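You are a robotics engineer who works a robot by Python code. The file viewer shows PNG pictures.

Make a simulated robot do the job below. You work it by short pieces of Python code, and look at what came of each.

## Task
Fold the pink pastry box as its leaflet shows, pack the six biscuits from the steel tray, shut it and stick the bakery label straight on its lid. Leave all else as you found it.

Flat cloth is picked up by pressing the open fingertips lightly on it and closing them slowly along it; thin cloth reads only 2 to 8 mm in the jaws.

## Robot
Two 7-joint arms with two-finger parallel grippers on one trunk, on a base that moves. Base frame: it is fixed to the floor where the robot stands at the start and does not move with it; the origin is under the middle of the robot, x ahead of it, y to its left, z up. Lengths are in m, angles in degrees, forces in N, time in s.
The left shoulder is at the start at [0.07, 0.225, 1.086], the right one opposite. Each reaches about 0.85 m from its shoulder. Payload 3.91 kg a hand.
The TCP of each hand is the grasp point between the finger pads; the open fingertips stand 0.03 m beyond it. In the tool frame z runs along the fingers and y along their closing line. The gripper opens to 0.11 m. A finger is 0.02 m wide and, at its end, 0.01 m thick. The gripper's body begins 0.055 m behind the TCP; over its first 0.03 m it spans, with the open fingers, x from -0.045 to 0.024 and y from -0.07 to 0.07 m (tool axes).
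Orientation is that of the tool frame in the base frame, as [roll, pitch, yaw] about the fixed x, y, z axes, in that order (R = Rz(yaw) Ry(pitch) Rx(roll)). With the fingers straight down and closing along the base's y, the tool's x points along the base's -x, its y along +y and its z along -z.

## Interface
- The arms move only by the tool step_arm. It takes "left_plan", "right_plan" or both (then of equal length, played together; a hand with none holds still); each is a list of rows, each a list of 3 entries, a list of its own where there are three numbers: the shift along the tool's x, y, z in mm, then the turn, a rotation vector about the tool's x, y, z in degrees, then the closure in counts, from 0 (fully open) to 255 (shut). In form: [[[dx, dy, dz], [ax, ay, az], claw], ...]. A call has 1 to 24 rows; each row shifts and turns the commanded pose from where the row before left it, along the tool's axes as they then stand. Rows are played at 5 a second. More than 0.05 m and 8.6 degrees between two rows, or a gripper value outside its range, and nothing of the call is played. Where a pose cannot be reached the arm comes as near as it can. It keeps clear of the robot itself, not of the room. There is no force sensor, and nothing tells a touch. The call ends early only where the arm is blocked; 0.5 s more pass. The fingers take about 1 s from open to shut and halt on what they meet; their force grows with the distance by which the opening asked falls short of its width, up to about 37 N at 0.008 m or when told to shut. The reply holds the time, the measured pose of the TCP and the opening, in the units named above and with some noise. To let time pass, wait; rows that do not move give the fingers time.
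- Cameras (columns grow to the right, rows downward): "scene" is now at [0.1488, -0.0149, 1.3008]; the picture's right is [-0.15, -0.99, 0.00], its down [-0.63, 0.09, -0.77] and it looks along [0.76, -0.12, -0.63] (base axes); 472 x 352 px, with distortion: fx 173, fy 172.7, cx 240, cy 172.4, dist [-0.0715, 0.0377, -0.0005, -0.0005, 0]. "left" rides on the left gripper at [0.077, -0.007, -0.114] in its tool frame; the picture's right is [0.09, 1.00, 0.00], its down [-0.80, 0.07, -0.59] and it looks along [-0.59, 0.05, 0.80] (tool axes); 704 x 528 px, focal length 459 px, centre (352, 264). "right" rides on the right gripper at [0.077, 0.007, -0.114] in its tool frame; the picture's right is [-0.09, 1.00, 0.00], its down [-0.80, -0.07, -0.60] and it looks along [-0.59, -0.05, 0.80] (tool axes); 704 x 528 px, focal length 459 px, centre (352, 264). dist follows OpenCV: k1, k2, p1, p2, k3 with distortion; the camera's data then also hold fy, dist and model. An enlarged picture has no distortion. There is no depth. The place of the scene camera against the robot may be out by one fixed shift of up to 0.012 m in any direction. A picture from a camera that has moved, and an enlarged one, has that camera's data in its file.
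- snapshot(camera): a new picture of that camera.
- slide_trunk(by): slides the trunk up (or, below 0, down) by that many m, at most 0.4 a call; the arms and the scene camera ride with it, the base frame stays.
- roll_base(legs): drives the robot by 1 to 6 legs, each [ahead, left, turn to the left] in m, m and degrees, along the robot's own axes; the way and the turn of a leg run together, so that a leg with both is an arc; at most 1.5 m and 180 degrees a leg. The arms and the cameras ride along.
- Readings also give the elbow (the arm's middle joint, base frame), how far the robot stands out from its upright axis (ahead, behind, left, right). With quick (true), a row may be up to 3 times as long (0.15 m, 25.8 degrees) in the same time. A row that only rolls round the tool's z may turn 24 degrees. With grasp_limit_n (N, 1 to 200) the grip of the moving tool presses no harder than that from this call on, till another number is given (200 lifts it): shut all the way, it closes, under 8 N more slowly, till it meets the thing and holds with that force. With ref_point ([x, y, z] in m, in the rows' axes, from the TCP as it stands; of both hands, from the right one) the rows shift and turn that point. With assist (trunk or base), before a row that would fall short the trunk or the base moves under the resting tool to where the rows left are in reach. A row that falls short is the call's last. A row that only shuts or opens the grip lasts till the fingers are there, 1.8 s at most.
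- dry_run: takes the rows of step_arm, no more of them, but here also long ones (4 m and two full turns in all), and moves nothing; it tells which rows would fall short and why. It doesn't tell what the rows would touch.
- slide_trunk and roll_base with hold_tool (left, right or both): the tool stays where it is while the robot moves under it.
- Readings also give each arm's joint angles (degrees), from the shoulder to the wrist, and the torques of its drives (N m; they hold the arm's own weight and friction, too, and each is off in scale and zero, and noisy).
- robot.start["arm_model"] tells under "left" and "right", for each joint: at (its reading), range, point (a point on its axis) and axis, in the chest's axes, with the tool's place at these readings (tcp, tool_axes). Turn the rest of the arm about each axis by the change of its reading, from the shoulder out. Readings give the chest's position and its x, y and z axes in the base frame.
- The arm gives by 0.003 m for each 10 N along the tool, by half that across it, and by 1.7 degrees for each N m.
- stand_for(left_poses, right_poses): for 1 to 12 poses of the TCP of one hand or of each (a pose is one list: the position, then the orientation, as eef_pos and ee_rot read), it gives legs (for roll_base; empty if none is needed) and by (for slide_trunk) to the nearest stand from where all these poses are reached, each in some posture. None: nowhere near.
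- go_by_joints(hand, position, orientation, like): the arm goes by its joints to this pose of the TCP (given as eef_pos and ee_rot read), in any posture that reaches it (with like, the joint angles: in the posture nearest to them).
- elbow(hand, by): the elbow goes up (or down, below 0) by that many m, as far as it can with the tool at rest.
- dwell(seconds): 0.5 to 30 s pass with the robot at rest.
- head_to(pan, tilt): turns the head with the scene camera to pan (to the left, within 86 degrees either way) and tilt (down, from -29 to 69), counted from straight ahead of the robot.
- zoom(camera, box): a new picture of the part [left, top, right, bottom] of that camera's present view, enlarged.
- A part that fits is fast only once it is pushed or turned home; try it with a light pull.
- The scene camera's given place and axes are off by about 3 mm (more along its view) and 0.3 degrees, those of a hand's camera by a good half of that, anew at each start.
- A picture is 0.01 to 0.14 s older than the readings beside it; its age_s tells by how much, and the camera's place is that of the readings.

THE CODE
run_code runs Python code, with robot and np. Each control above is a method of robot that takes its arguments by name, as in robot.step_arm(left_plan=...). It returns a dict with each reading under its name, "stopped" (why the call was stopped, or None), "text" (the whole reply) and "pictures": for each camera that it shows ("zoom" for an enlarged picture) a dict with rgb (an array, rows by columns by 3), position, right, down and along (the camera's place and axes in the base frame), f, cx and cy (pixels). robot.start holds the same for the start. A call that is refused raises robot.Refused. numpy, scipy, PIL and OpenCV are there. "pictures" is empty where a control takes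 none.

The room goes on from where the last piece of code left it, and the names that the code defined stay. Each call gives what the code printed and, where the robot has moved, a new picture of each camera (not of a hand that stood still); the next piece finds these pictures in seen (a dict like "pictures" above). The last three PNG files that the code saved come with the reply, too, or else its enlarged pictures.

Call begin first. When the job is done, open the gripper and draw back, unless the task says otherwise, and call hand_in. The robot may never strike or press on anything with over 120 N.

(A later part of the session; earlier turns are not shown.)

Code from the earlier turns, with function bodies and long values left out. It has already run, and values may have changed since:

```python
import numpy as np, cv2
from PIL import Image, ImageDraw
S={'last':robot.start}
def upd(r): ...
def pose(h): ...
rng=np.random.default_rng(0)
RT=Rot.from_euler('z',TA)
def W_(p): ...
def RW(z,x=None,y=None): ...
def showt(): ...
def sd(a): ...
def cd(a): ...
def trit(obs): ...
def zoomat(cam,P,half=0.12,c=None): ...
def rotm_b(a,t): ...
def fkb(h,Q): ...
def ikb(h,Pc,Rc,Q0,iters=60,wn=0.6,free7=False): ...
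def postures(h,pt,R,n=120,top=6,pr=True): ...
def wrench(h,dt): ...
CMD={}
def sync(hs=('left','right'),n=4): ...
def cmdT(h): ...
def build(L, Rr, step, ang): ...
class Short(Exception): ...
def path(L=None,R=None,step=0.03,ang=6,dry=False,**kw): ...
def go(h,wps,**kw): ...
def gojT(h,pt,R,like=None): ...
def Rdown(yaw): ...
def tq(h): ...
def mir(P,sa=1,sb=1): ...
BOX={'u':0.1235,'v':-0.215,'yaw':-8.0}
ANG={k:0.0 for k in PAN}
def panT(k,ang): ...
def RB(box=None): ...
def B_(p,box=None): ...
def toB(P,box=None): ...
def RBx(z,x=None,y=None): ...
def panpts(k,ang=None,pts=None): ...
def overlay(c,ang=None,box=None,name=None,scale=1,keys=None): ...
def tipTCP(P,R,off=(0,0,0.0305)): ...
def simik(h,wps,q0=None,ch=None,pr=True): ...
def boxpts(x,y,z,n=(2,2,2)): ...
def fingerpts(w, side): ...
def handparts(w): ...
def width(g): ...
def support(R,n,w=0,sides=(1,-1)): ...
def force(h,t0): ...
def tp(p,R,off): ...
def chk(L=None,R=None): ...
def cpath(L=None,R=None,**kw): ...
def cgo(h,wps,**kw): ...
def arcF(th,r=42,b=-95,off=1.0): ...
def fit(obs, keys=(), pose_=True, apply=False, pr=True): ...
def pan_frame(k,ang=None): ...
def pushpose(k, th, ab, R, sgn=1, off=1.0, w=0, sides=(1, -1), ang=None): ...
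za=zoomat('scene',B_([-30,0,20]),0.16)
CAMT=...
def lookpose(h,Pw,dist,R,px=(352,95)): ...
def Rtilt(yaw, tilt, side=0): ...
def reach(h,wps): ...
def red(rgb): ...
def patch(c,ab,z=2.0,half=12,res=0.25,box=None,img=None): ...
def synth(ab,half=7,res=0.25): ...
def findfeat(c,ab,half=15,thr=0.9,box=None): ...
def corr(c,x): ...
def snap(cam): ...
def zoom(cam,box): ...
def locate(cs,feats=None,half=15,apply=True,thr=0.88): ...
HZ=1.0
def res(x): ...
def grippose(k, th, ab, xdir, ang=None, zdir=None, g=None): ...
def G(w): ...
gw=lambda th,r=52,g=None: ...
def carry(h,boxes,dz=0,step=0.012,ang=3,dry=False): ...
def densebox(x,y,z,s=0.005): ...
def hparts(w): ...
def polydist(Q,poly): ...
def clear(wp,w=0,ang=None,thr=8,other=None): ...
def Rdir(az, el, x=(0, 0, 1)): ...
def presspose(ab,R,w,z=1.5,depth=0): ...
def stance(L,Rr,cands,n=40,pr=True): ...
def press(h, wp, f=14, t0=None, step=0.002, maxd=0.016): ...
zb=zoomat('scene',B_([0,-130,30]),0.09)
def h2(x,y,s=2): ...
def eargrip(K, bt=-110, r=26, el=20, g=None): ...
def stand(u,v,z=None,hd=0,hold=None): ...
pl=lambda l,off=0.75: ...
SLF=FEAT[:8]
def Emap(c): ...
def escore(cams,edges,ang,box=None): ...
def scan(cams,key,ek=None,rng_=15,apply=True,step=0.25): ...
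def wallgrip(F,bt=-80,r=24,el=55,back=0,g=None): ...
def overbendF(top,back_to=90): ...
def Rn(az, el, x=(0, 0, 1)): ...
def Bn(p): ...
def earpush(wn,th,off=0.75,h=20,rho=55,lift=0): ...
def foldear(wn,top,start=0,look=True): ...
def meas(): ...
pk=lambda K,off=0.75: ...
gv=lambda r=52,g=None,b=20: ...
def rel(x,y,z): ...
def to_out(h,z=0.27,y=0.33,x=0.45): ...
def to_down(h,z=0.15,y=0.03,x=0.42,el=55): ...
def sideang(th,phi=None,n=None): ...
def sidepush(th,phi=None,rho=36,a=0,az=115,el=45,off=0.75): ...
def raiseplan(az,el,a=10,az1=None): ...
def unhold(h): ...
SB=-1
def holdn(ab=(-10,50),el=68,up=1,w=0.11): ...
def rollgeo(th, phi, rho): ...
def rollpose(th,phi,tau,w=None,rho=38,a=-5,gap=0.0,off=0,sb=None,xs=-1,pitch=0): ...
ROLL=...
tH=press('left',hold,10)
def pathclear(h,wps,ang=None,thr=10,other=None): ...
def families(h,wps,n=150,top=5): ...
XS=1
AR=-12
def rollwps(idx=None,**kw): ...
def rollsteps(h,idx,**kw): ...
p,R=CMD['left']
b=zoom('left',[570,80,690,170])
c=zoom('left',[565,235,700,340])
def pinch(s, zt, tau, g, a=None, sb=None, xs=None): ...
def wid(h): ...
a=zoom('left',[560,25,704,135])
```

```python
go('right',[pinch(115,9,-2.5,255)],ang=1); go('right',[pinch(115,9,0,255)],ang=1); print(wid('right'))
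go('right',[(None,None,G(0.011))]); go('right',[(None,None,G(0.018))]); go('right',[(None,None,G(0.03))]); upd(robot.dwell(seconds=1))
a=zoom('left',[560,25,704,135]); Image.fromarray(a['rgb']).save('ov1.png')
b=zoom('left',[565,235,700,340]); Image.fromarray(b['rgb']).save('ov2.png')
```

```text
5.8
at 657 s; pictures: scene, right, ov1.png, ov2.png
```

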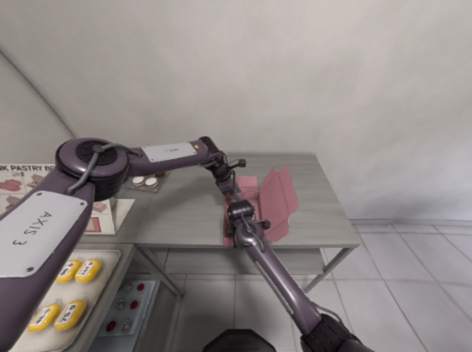

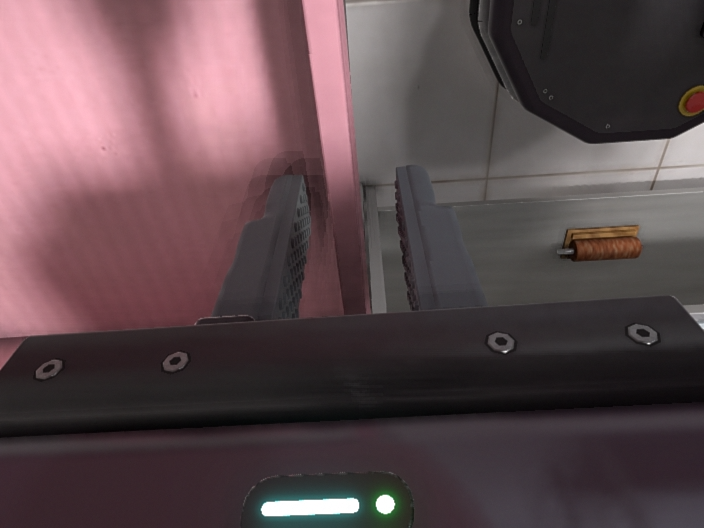

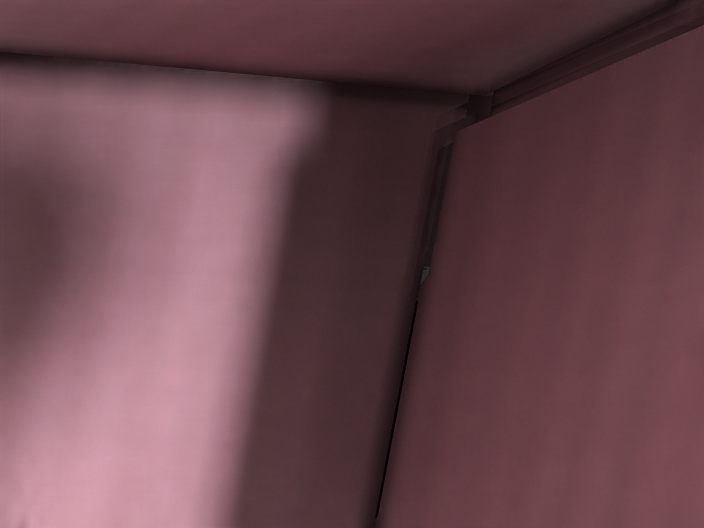

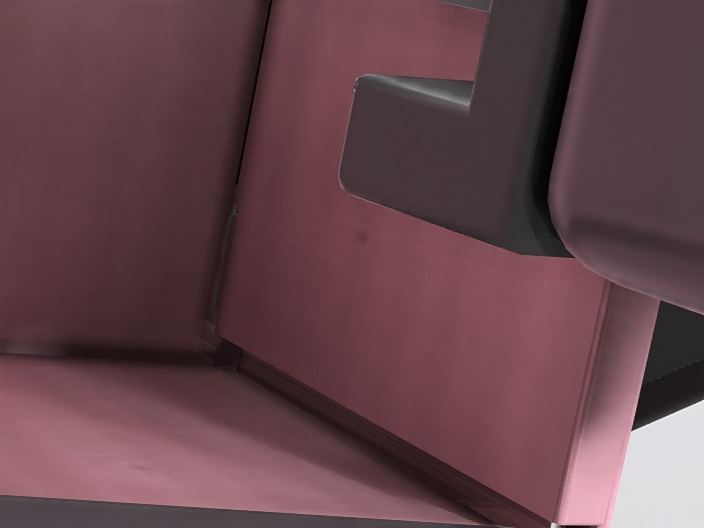

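```python
ANG.update(sR=90,rR=90,iR=90,eFR=90,eKR=90)
cgo('left',[(W_([0.12,-0.33,0.20]),RW([0,-0.3,-1],x=[0,-1,0]),G(0.056)),(W_([0.08,-0.17,0.22]),RW([0,-0.3,-1],x=[1,-0.2,0]),G(0.056))])
go('right',[pinch(115,20,0,G(0.022))],step=0.005)
r=go('right',[(None,None,255)],grasp_limit_n=25); print(wid('right'))
tg=[dict(u=0.115,v=-0.43,yaw=-45),dict(u=0.10,v=-0.43,yaw=0)]
print(carry('right',tg,dry=True))
```

```text
6.0
every row is in reach
at 665 s; pictures: scene, right, left
```

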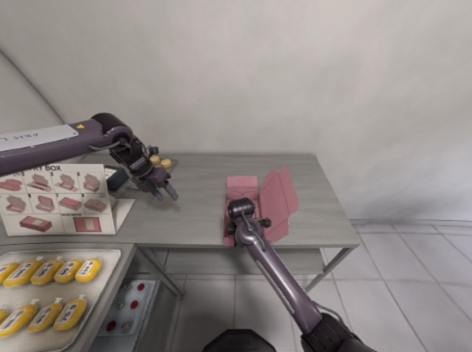

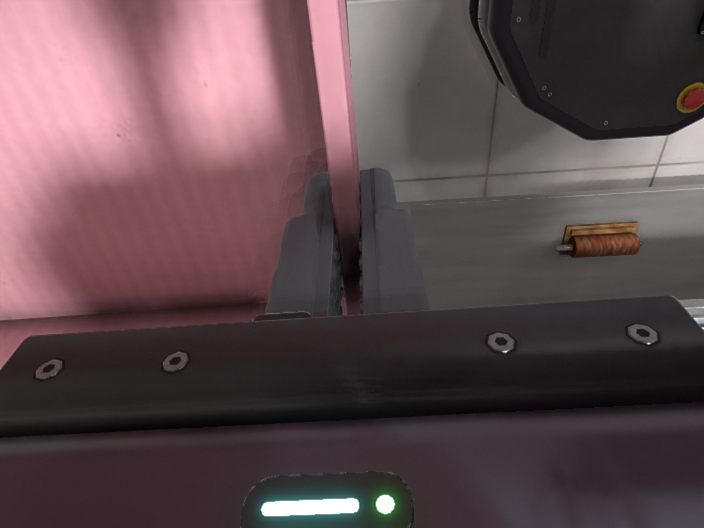

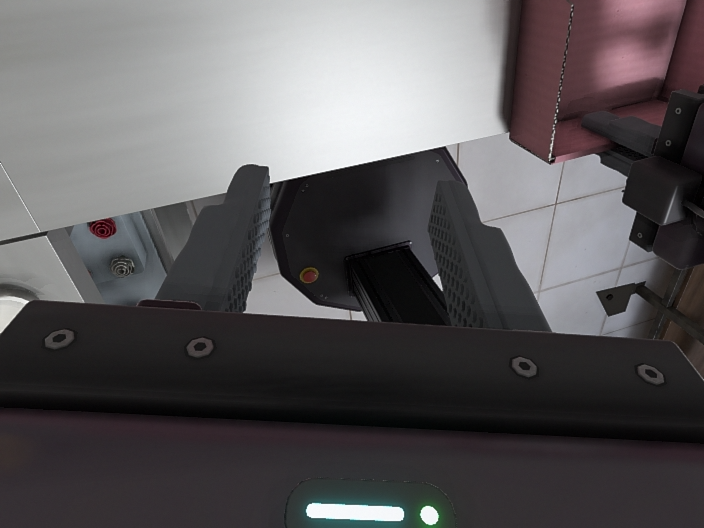

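```python
carry('right',tg,dz=0.5); showt()
SB=1; HP_,HH='left','right'
w=lookpose('left',B_([0,105,10]),0.30,Rdir(0,65),px=(352,100)); print(toB(w[0]),clear(w,0.056,thr=25,other=(CMD['right'],0.006)))
cgo('left',[w]); upd(robot.dwell(seconds=0.7))
c=snap('left'); zc=zoomat('scene',B_([0,30,40]),0.17); locate([c],SLF); overlay(c,name='ov1.png',scale=1.5); overlay(zc,name='ov2.png',scale=2);
```

```text
left T [ 0.0791 -0.1683  0.2206] x [ 0.98 -0.18  0.06] y [-0.19 -0.94  0.28] z [ 0.   -0.29 -0.96] w 0.0555 q [111.0, 49.5, -119.1, 87.1, -66.5, 27.1, -61.0]
right T [ 0.0881 -0.5451  0.0502] x [ 1.  0. -0.] y [ 0. -1. -0.] z [-0.  0. -1.] w 0.0061 q [23.3, -7.3, -3.6, 76.0, -27.3, -100.9, -147.4]
t 672.9 chestT [-0.4604 -0.4223  0.4647] hdg -36.1
[-64.3034 105.832  170.9822] {'hands': 117.0}
features 0
at 675 s; pictures: scene, right, left, ov1.png, ov2.png
```

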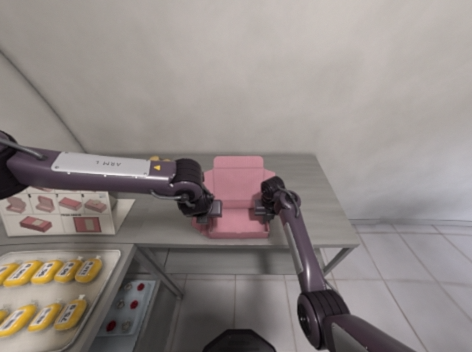

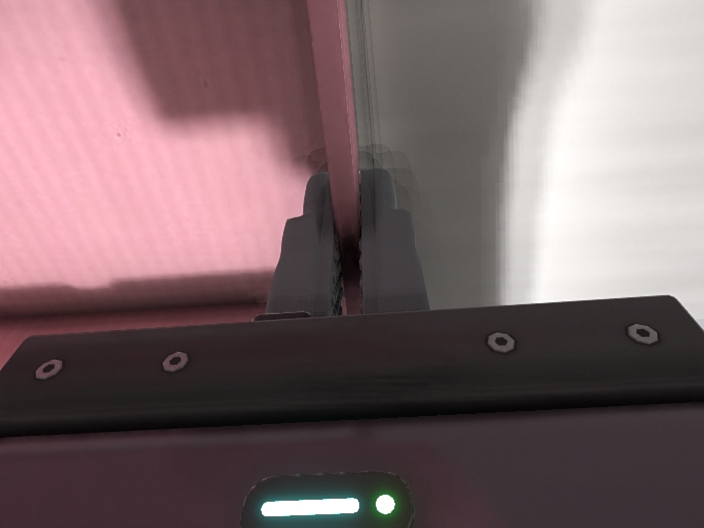

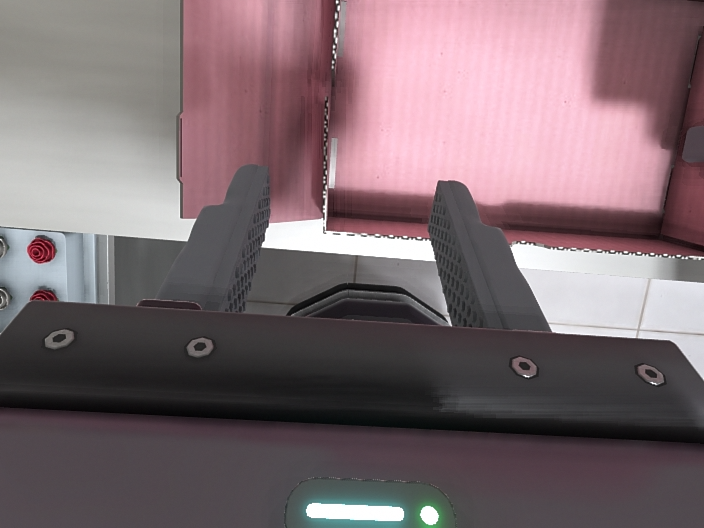

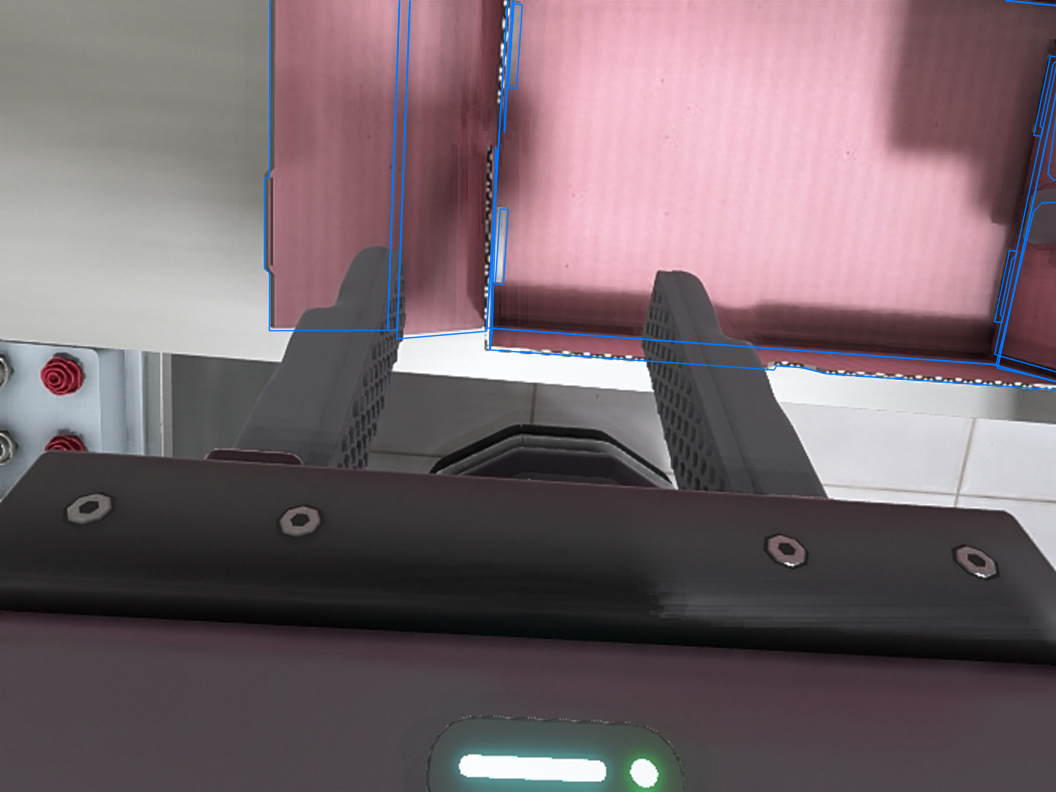

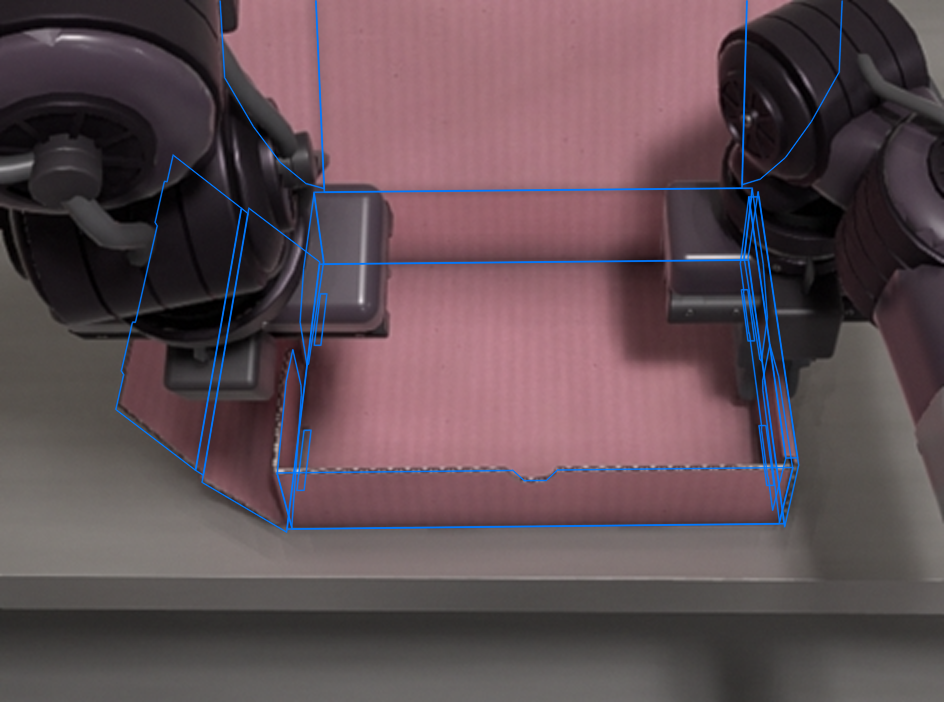

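```python
w0=rollpose(54,4,25,0.056,off=22,xs=XS,a=AR)[0]; w00=(w0[0]+[0,0,0.07],w0[1],w0[2])
print(pathclear('left',[w00,w0],thr=15,other=(CMD['right'],0.006)))
for th,phi,tau,w in ROLL[3::3]+ROLL[-1:]:
    wp,w=rollpose(th,phi,tau,w,gap=0.5,xs=XS,a=AR); print(phi,{k:v for k,v in clear(wp,w,sideang(th,phi),thr=20,other=(CMD['right'],0.006)).items() if k[0]!='f'})
print(go('left',[w00,w0]+rollwps(),dry=True)['text'])
cgo('left',[w00]); cgo('left',[w0],step=0.015)
cgo('left',rollwps(range(0,8)),step=0.006); upd(robot.dwell(seconds=0.5)); showt()
c=snap('left'); overlay(c,sideang(90,90),name='ov1.png',scale=1.3)
zc=zoomat('scene',B_([0,80,50]),0.12); overlay(zc,sideang(90,90),name='ov2.png',scale=2);
```

```text
{'hands': 130.0, 'f+:iL': 12.8}
34 {'hands': 151.0}
78 {'hands': 128.0}
110 {'hands': 122.0}
143 {'hands': 116.0}
170 {'hands': 111.0}
178 {'hands': 110.0}
every row is in reach
left T [ 0.0873 -0.3156  0.0834] x [ 1. -0.  0.] y [-0.   -0.94  0.35] z [-0.   -0.35 -0.94] w 0.0557 q [89.7, 31.1, -115.6, 78.8, -48.6, 17.2, -37.8]
right T [ 0.0873 -0.5441  0.0515] x [ 1. -0. -0.] y [-0. -1. -0.] z [-0.  0. -1.] w 0.0061 q [22.9, -6.8, -5.3, 76.5, -22.1, -100.6, -151.3]
t 685.4 chestT [-0.4597 -0.4243  0.4661] hdg -36.1
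at 685 s; pictures: scene, left, ov1.png, ov2.png
```

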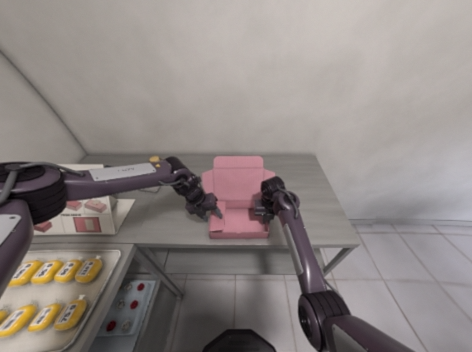

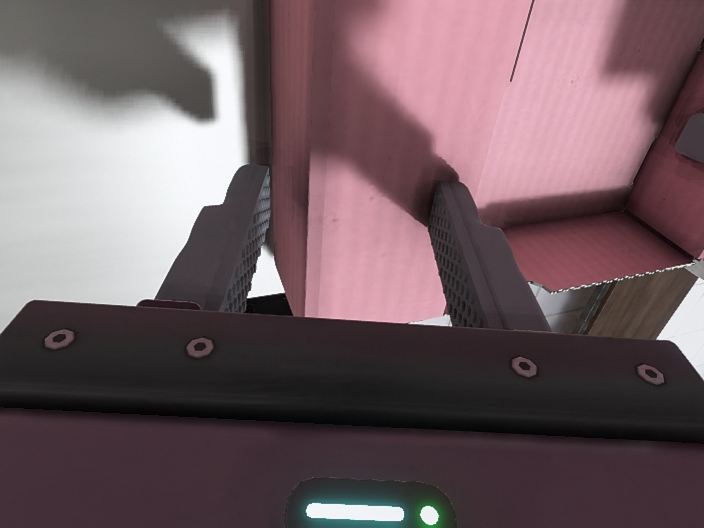

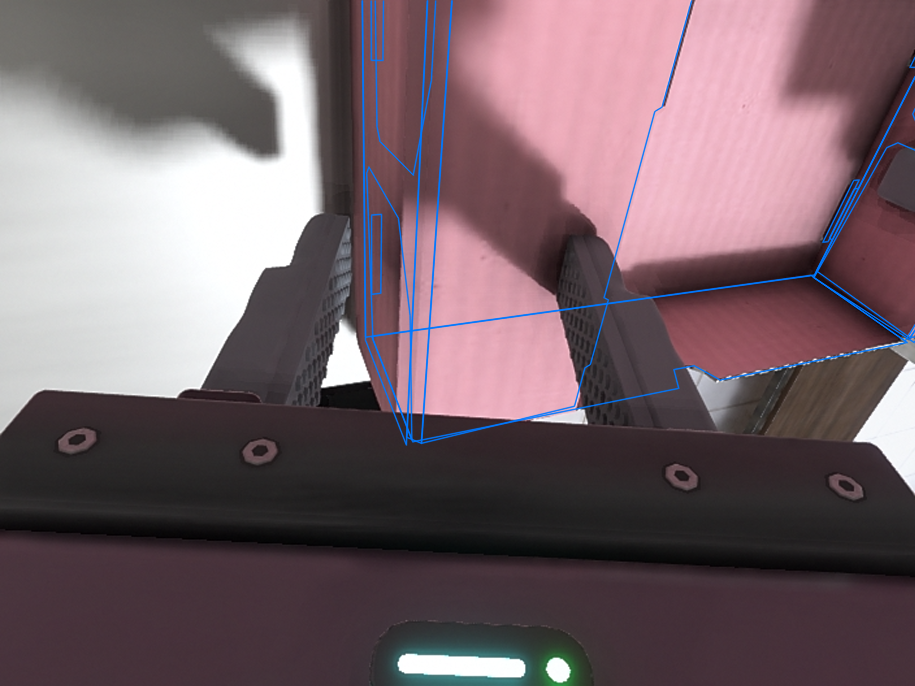

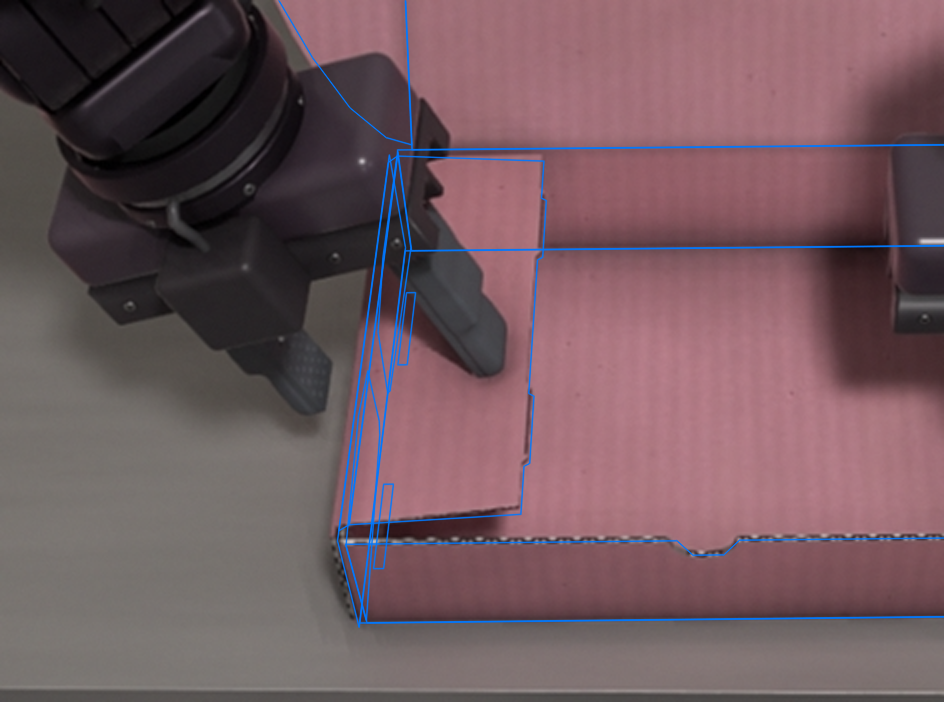

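```python
BOX['v']+=0.0012
rollsteps('left',range(8,15))
go('left',[(None,None,G(0.023))])
go('right',[(None,None,G(0.022))])
go('left',[pinch(107.5,20,0,None),pinch(107.5,9,-4,None)],step=0.004); print(wid('left'),toB(pose('left')[0]))
go('left',[pinch(111,9,-4,G(0.012))],step=0.004); go('left',[(None,None,None)]*2); print(wid('left'))
go('left',[pinch(113,9,-2,255)],step=0.004); go('left',[(None,None,None)]*2); print(wid('left'))
go('left',[pinch(114.5,9,1,255)],step=0.004,ang=1); go('left',[(None,None,None)]*2); print(wid('left'),toB(pose('left')[0]))
zc=zoomat('scene',B_([0,80,30]),0.1); Image.fromarray(zc['rgb']).resize((944,702),Image.BICUBIC).save('ov2.png')
```

```text
(90, 98) asked 45.3 is 44.9 off [-3.6  1.6  0.1]
(90, 110) asked 43.6 is 44.1 off [-1.5  0.5 -1. ]
(90, 122) asked 39.7 is 40.2 off [ 0.6  0.8 -0.5]
(90, 133) asked 35.4 is 35.2 off [-1.3  1.9 -0.2]
(90, 143) asked 30.2 is 30.5 off [-0.9  0.9 -0.1]
(90, 152) asked 25.0 is 24.6 off [-0.5 -0.1  0.2]
(90, 161) asked 19.8 is 19.9 off [-1.5  0.7  0.4]
23.9 [-12.9967 105.7591  41.    ]
15.0
6.1
6.0 [-13.189  114.7443  41.1   ]
at 704 s; pictures: scene, right, left, ov2.png
```

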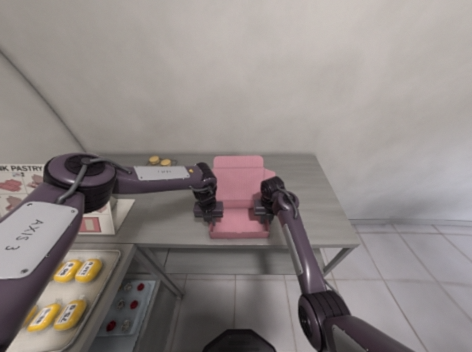

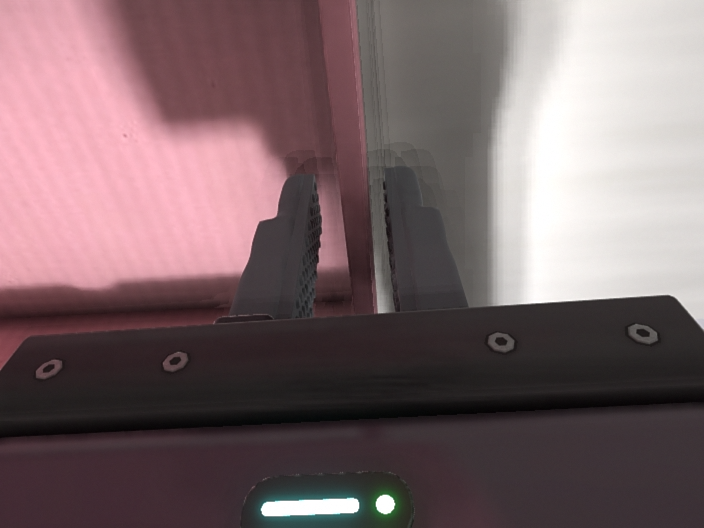

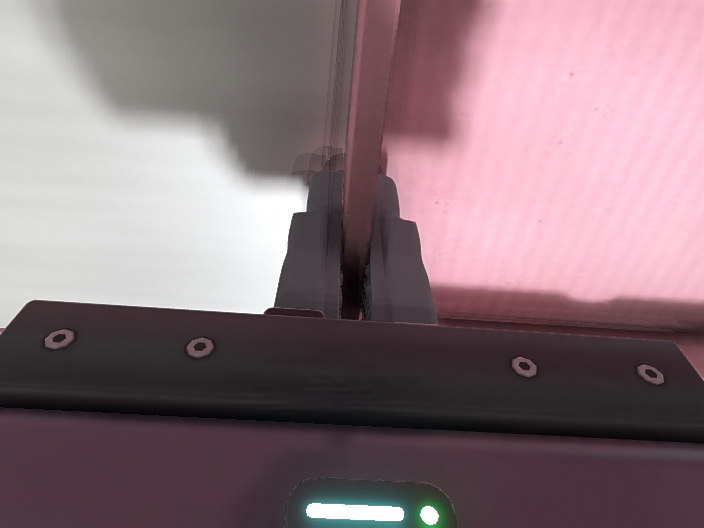

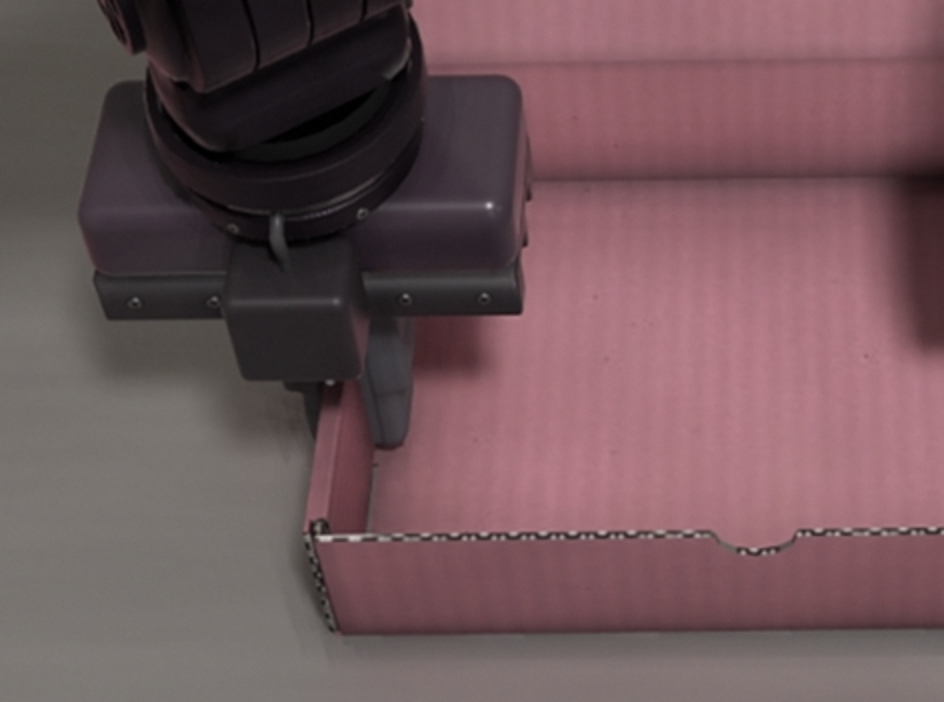

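```python
go('left',[pinch(115,9,-2.5,255)],ang=1); go('left',[pinch(115,9,0,255)],ang=1); print(wid('left'))
go('left',[(None,None,G(0.011))]); go('left',[(None,None,G(0.018))]); path(L=[(None,None,G(0.03))],R=[(None,None,G(0.03))]); upd(robot.dwell(seconds=1))
ANG.update(sL=90,rL=90,iL=90,eFL=90,eKL=90)
pl_,Rl_=CMD['left']; pr_,Rr_=CMD['right']
cpath(L=[(pl_+[0,0,0.10],Rl_,None)],R=[(pr_+[0,0,0.08],Rr_,None)],step=0.015)
cgo('right',[(W_([0.02,-0.68,0.15]),RW([0.5,0.15,-1],x=[1,0,0]),None)])
w=lookpose('left',B_([0,20,10]),0.33,Rdir(0,65),px=(352,130)); cgo('left',[(w[0],w[1],0)]); upd(robot.dwell(seconds=0.7))
c=snap('left'); overlay(c,name='ov1.png',scale=1.5)
za=zoomat('left',B_([0,113,2]),0.08); zb=zoomat('left',B_([0,-113,2]),0.08); Image.fromarray(za['rgb']).save('ov2.png'); Image.fromarray(zb['rgb']).save('ov3.png')
```

```text
6.0
right hand would fall short: row 4, 5, 6 (row 4: the arm would meet the robot's body; short by 0.008 m and 2.0 degrees; another posture of the arm reaches the last pose; with assist the robot looks for a place from which the rows are in reach)
Traceback (most recent call last):
  File "code105", line 7, in <module>
    cgo('right',[(W_([0.02,-0.68,0.15]),RW([0.5,0.15,-1],x=[1,0,0]),None)])
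    ~~~^^^^^^^^^^^^^^^^^^^^^^^^^^^^^^^^^^^^^^^^^^^^^^^^^^^^^^^^^^^^^^^^^^^^
  File "code30", line 8, in cgo
    def cgo(h,wps,**kw): return cpath(**{'L' if h=='left' else 'R':wps},**kw)
                                ~~~~~^^^^^^^^^^^^^^^^^^^^^^^^^^^^^^^^^^^^^^^^
  File "code30", line 7, in cpath
    chk(L,R); return path(L,R,**kw)
    ~~~^^^^^
  File "code30", line 5, in chk
    if 'every row is in reach' not in t: print(t); raise Short()
                                                   ^^^^^^^^^^^^^
Short
at 711 s; pictures: scene, right, left
```

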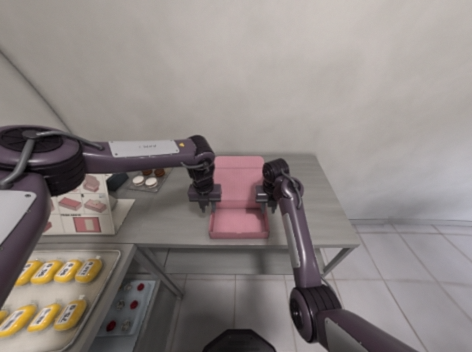

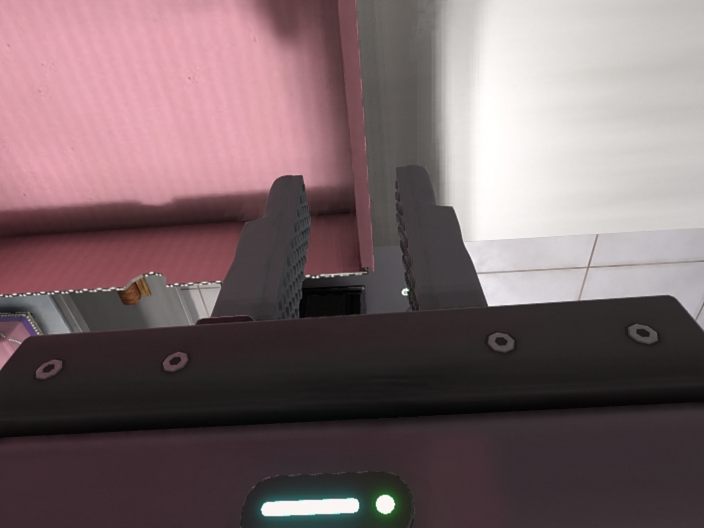

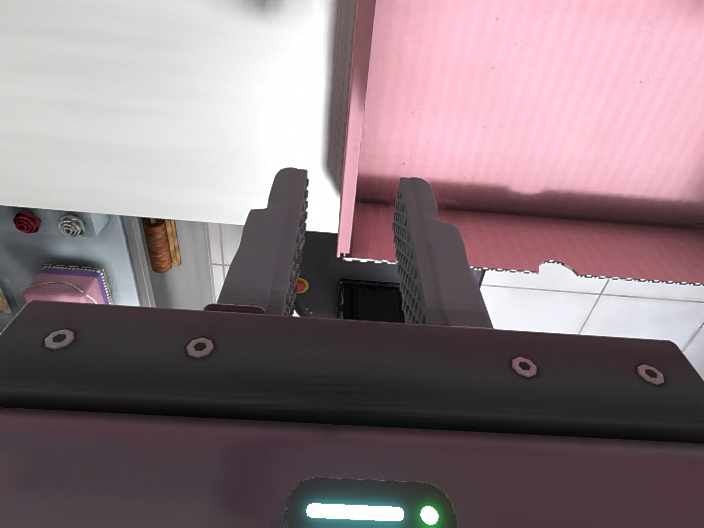

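```python
pl_,Rl_=CMD['left']; cgo('left',[(pl_+RT.apply([-0.03,0.05,0.05]),Rl_,0)])
stand(-0.72,-0.43); to_out('right',z=0.25); stand(-0.44,-0.43); showt()
w=lookpose('left',B_([0,20,10]),0.33,Rdir(0,65),px=(352,130)); cgo('left',[(w[0],w[1],0)]); upd(robot.dwell(seconds=0.7))
c=snap('left'); overlay(c,name='ov1.png',scale=1.5)
za=zoomat('left',B_([0,113,2]),0.08); zb=zoomat('left',B_([0,-113,2]),0.08); Image.fromarray(za['rgb']).save('ov2.png'); Image.fromarray(zb['rgb']).save('ov3.png')
```

```text
right [104.  77. -98. 111. -78.   8. -54.] 6.248432527011327e-08
left T [ 0.0798 -0.2705  0.1899] x [ 1.   -0.01 -0.  ] y [-0.01 -1.    0.  ] z [-0.  0. -1.] w 0.1099 q [107.3, 31.3, -118.4, 91.8, -70.2, 14.1, -30.4]
right T [ 0.0139 -0.7613  0.2506] x [ 0.98 -0.04  0.19] y [-0.   -0.98 -0.2 ] z [ 0.19  0.19 -0.96] w 0.0299 q [95.2, 77.6, -88.9, 111.9, -79.7, 6.2, -54.1]
t 726.1 chestT [-0.4354 -0.4303  0.4725] hdg -36.5
at 729 s; pictures: scene, right, left, ov1.png, ov2.png, ov3.png
```

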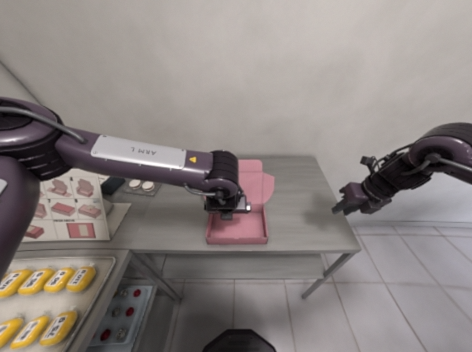

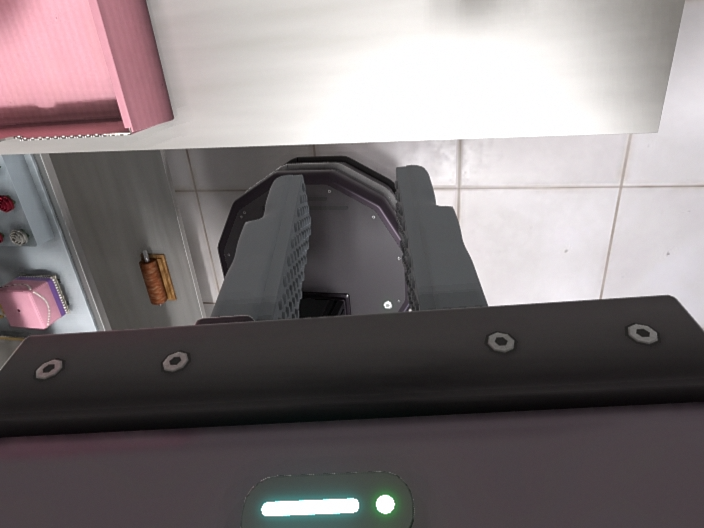

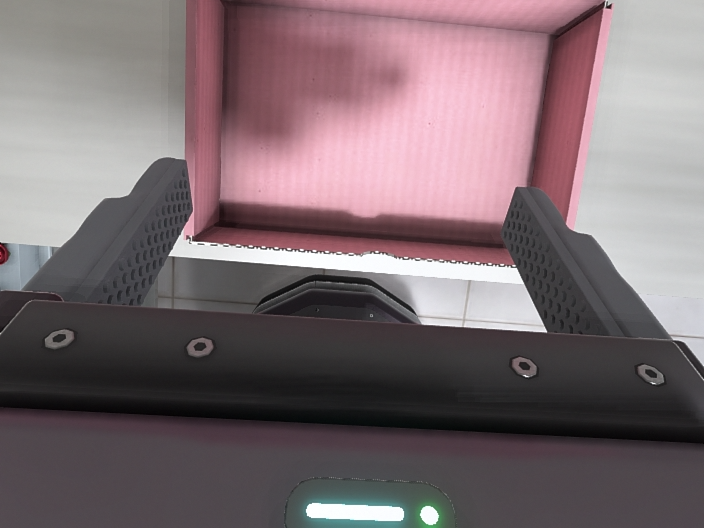

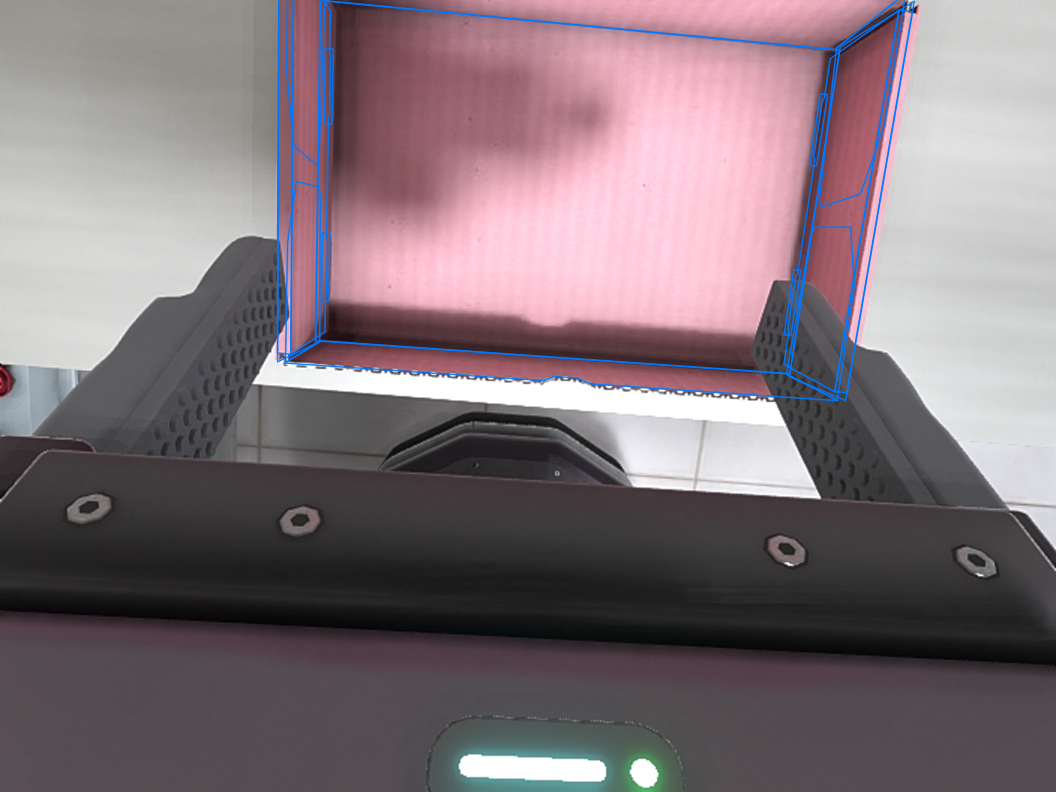

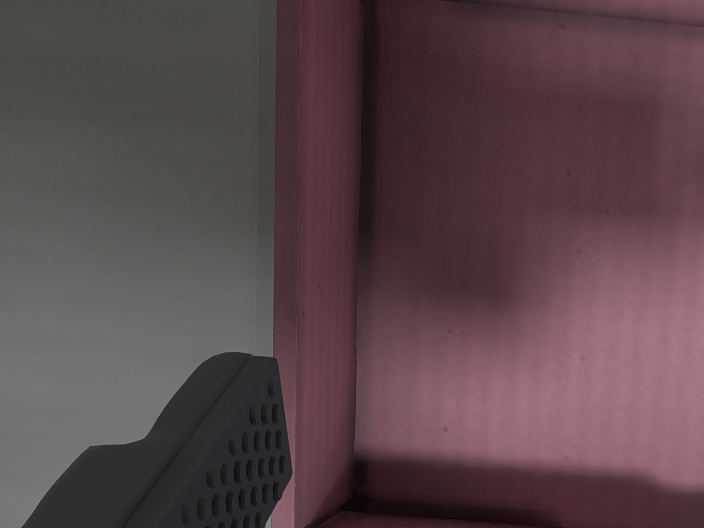

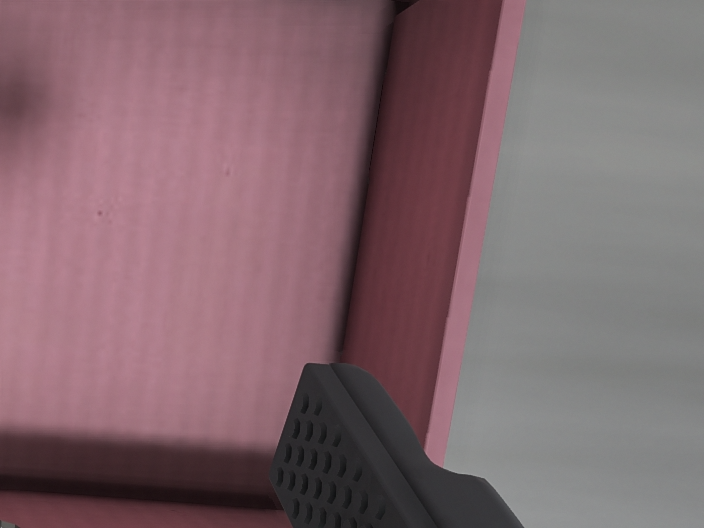

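```python
def posefit(cams,edges,keys=(),apply=True):
    # box pose (and angles) by the fluted-edge score
    from scipy.optimize import minimize
    def un(x): return dict(u=BOX['u']+x[0]/1000,v=BOX['v']+x[1]/1000,yaw=BOX['yaw']+x[2]*0.5),{**ANG,**{k:ANG[k]+v for k,v in zip(keys,x[3:])}}
    f=lambda x:-escore(cams,edges,un(x)[1],un(x)[0])
    best=min((minimize(f,rng.normal(0,1.5,3+len(keys))*(i>0),method='Powell') for i in range(6)),key=lambda s:s.fun)
    bx,an=un(best.x); print(bx,{k:round(an[k],1) for k in keys},-best.fun)
    if apply: BOX.update(bx); ANG.update(an)
def dgrip(n,psi,d=30,over=29,up=0,g=None,xs=1,ang=None):
    # fingers come down along the lid and hold dust flap n near its front end
    s=1 if n=='L' else -1; A={**(ang or ANG),'d'+n:psi}; Rm,t=panT('d'+n,A)
    R=RBx(Rm@np.array([-1.,0,0]),x=Rm@np.array([0,s*xs,0.]))
    return (tipTCP(B_(Rm@np.array([281-over+up,s*(110.5+d),HZ])+t),R),R,g)
def tgrip(psi,bt=-45,rho=20,el=55,back=0,g=None,ang=None):
    A={**(ang or ANG),'tuck':psi}; Rm,t=panT('tuck',A); R=RBx(Rm@np.array([-sd(el),cd(el),0]),x=Rm@np.array([1.,0,0]))
    return (tipTCP(B_(Rm@np.array([281+rho,bt,HZ])+t),R,(0,0,0.0305+back/1000)),R,g)
BOX0=dict(BOX); BOX.update(u=0.125,v=-0.40,yaw=-90)
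hl=gv(b=30)
for n in 'RL':
  for xs in (1,-1):
    print(n,xs,[{k:v for k,v in clear(dgrip(n,p,xs=xs),0.002,{**ANG,'d'+n:p},thr=7,other=(hl,0)).items() if not k.endswith(':d'+n)} for p in (0,90,133)])
A2={**ANG,'dL':90,'dR':90}
for p in (0,45,92): print(p,clear(tgrip(p,ang=A2),0.002,{**A2,'tuck':p},thr=10,other=(hl,0)))
cand=[(u,v,z,0) for u in (-0.36,-0.44) for v in (-0.36,-0.44) for z in (0.47,0.56)]
for n in 'RL':
  for xs in (1,-1):
    print(n,xs); o=stance(None,[dgrip(n,0,up=50,xs=xs)]+[dgrip(n,p,xs=xs) for p in (0,45,90,133)],cand,n=25,pr=False); print([(x[1][:3],x[0]) for x in o]); print(max(o,key=lambda x:x[0])[3])
o=stance(None,[tgrip(0,back=50)]+[tgrip(p) for p in (0,30,60,92)],cand,n=25,pr=False); print([(x[1][:3],x[0]) for x in o]); print(max(o,key=lambda x:x[0])[3])
o=stance([hl],None,cand,n=25,pr=False); print([(x[1][:3],x[0]) for x in o])
BOX.update(BOX0)
```

```text
R 1 [{'body:tuck': 6.9, 'hands': 200.0}, {'body:tuck': 4.3, 'hands': 160.0}, {'body:tuck': 3.8, 'f+:lid': 3.6, 'f+:tuck': 0.1, 'hands': 151.0}]
R -1 [{'hands': 200.0}, {'body:tuck': 5.3, 'hands': 161.0}, {'body:tuck': 3.8, 'f-:lid': 3.6, 'f-:tuck': 0.1, 'hands': 157.0}]
L 1 [{'body:tuck': 6.9, 'hands': 168.0}, {'body:tuck': 4.3, 'hands': 133.0}, {'body:tuck': 3.8, 'f-:lid': 3.6, 'f-:tuck': 0.1, 'hands': 134.0}]
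L -1 [{'hands': 168.0}, {'body:tuck': 5.3, 'hands': 133.0}, {'body:tuck': 3.8, 'f+:lid': 3.6, 'f+:tuck': 0.1, 'hands': 134.0}]
0 {'f+:tuck': 0.2, 'f-:tuck': 0.2, 'hands': 185.0}
45 {'f+:tuck': 0.2, 'f-:tuck': 0.2, 'hands': 131.0}
92 {'f+:tuck': 0.2, 'f-:tuck': 0.2, 'hands': 35.0}
R 1
[((-0.36, -0.36, 0.47), -9.0), ((-0.36, -0.36, 0.56), -8.0), ((-0.36, -0.44, 0.47), -7.0), ((-0.36, -0.44, 0.56), -3.0), ((-0.44, -0.36, 0.47), 1.0), ((-0.44, -0.36, 0.56), 2.0), ((-0.44, -0.44, 0.47), -6.0), ((-0.44, -0.44, 0.56), -3.0)]
[array([ 111.,  -17.,  137.,  106.,   76.,    5., -170.])]
R -1
[((-0.36, -0.36, 0.47), 13.0), ((-0.36, -0.36, 0.56), 20.0), ((-0.36, -0.44, 0.47), 10.0), ((-0.36, -0.44, 0.56), 18.0), ((-0.44, -0.36, 0.47), 18.0), ((-0.44, -0.36, 0.56), 24.0), ((-0.44, -0.44, 0.47), 22.0), ((-0.44, -0.44, 0.56), 25.0)]
[array([ 77.,  59., -92., 111., -57.,   8., -40.])]
L 1
[((-0.36, -0.36, 0.47), 6.0), ((-0.36, -0.36, 0.56), 6.0), ((-0.36, -0.44, 0.47), 14.0), ((-0.36, -0.44, 0.56), 12.0), ((-0.44, -0.36, 0.47), 6.0), ((-0.44, -0.36, 0.56), -2.0), ((-0.44, -0.44, 0.47), 7.0), ((-0.44, -0.44, 0.56), -2.0)]
[array([  98.,   27., -108.,   58.,  -63.,   38.,  -51.])]
L -1
[((-0.36, -0.36, 0.47), 16.0), ((-0.36, -0.36, 0.56), 19.0), ((-0.36, -0.44, 0.47), 17.0), ((-0.36, -0.44, 0.56), 20.0), ((-0.44, -0.36, 0.47), 5.0), ((-0.44, -0.36, 0.56), -2.0), ((-0.44, -0.44, 0.47), 5.0), ((-0.44, -0.44, 0.56), -3.0)]
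[array([ 84.,  24., -99.,  49., -64.,  29., 119.])]
[((-0.36, -0.36, 0.47), -4.0), ((-0.36, -0.36, 0.56), -1.0), ((-0.36, -0.44, 0.47), -8.0), ((-0.36, -0.44, 0.56), -5.0), ((-0.44, -0.36, 0.47), -3.0), ((-0.44, -0.36, 0.56), 0.0), ((-0.44, -0.44, 0.47), -6.0), ((-0.44, -0.44, 0.56), -3.0)]
[array([ -2.,  65.,  -8., 122., -48., -18., -66.])]
[((-0.36, -0.36, 0.47), 17.0), ((-0.36, -0.36, 0.56), 19.0), ((-0.36, -0.44, 0.47), 18.0), ((-0.36, -0.44, 0.56), 23.0), ((-0.44, -0.36, 0.47), 17.0), ((-0.44, -0.36, 0.56), 15.0), ((-0.44, -0.44, 0.47), 20.0), ((-0.44, -0.44, 0.56), 25.0)]
at 729 s; pictures: none, as the robot has not moved
```

```python
BOX['v']-=0.001
scan([c],'F',rng_=6)
stand(-0.38,-0.42,0.55,hold='left')
cgo('left',[gv(150,G(0.03),b=35)]); cgo('left',[gv(b=35)],step=0.015)
r=go('left',[(None,None,255)],grasp_limit_n=25); print(wid('left'))
carry('left',[dict(u=0.135,v=-0.41,yaw=-45),dict(u=0.13,v=-0.40,yaw=-90)],dz=0.3); showt()
zc=zoomat('scene',B_([70,0,110]),0.19); scan([zc],'lid',['tuck','dR']); overlay(zc,name='ov2.png',scale=2);
```

```text
F 86.8 peak 31.5 med 8.6 per cam [(86.8, 32)]
1.6
left T [ 0.1657 -0.3208  0.0554] x [ 1. -0. -0.] y [-0.   -1.    0.05] z [-0.   -0.05 -1.  ] w 0.0016 q [79.2, 11.1, -124.7, 57.7, -50.3, 11.0, -35.9]
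right T [ 0.0697 -0.7519  0.3343] x [ 0.98 -0.04  0.19] y [-0.   -0.98 -0.2 ] z [ 0.19  0.19 -0.96] w 0.0299 q [94.7, 77.4, -88.0, 111.8, -80.2, 6.3, -54.0]
t 748.9 chestT [-0.3799 -0.4224  0.555 ] hdg -36.3
lid -22.5 peak 13.4 med 1.2 per cam [(-22.5, 13)]
at 749 s; pictures: scene, right, left, ov2.png
```

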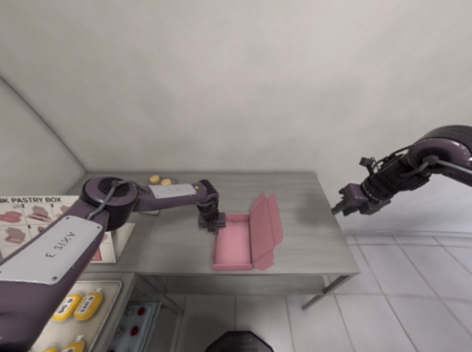

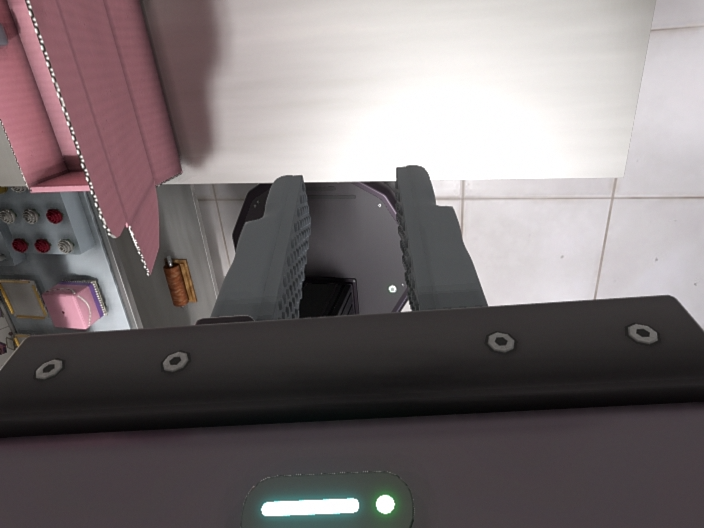

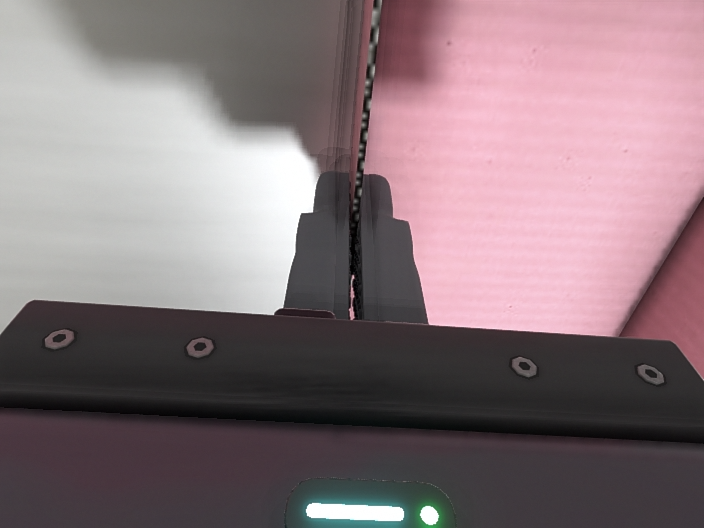

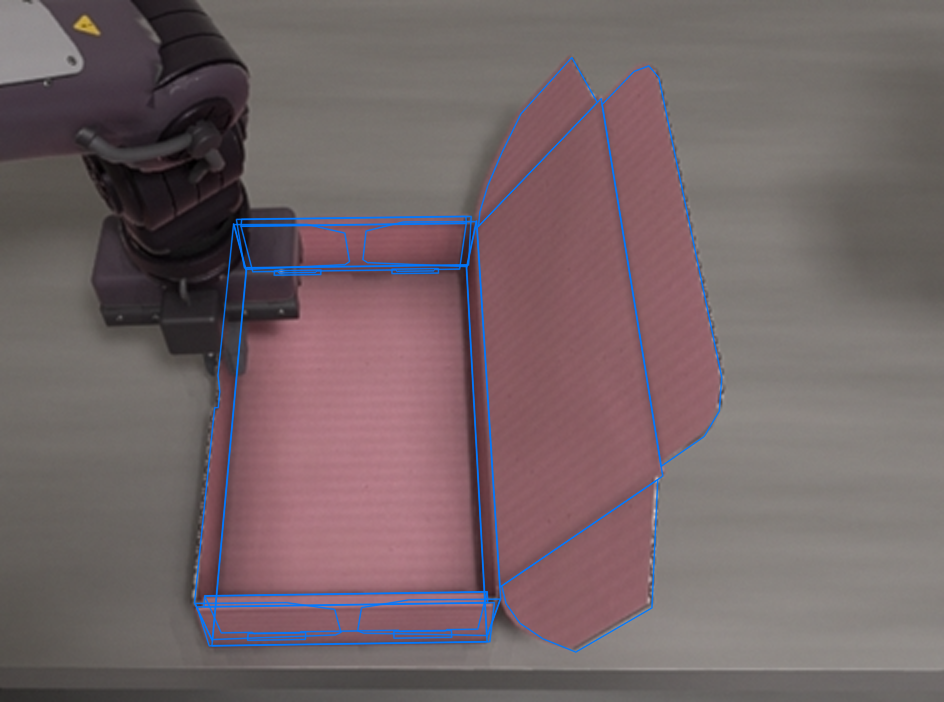

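```python
DG=dict(d=33,xs=-1)
w1=dgrip('R',2,up=70,g=G(0.03),**DG)
print(pathclear('right',[w1],thr=25))
cgo('right',[w1]); cgo('right',[dgrip('R',2,up=30,**DG)],step=0.015); upd(robot.dwell(seconds=0.7))
c=snap('right'); cs=zoomat('scene',B_([130,-120,160]),0.08); scan([c],'lid',['tuck'],rng_=4); scan([c],'dR'); overlay(c,name='ov1.png',scale=1.5); overlay(cs,name='ov2.png',scale=2); showt()
```

```text
{}
lid -22.0 peak 1.4 med 0.4 per cam [(-22.0, 1)]
dR 0.5 peak 29.8 med 8.1 per cam [(0.5, 30)]
left T [ 0.1657 -0.3208  0.0554] x [ 1. -0.  0.] y [-0.   -1.    0.05] z [ 0.   -0.05 -1.  ] w 0.0016 q [79.5, 11.3, -124.6, 58.5, -50.2, 10.3, -35.7]
right T [-0.0142 -0.5614  0.2177] x [ 1.   -0.03 -0.02] y [-0.04 -0.89 -0.46] z [ 0.    0.46 -0.89] w 0.0299 q [76.6, 64.8, -95.4, 123.0, -55.7, 1.3, -34.1]
t 753.3 chestT [-0.3797 -0.4217  0.552 ] hdg -36.3
at 753 s; pictures: scene, right, ov1.png, ov2.png
```

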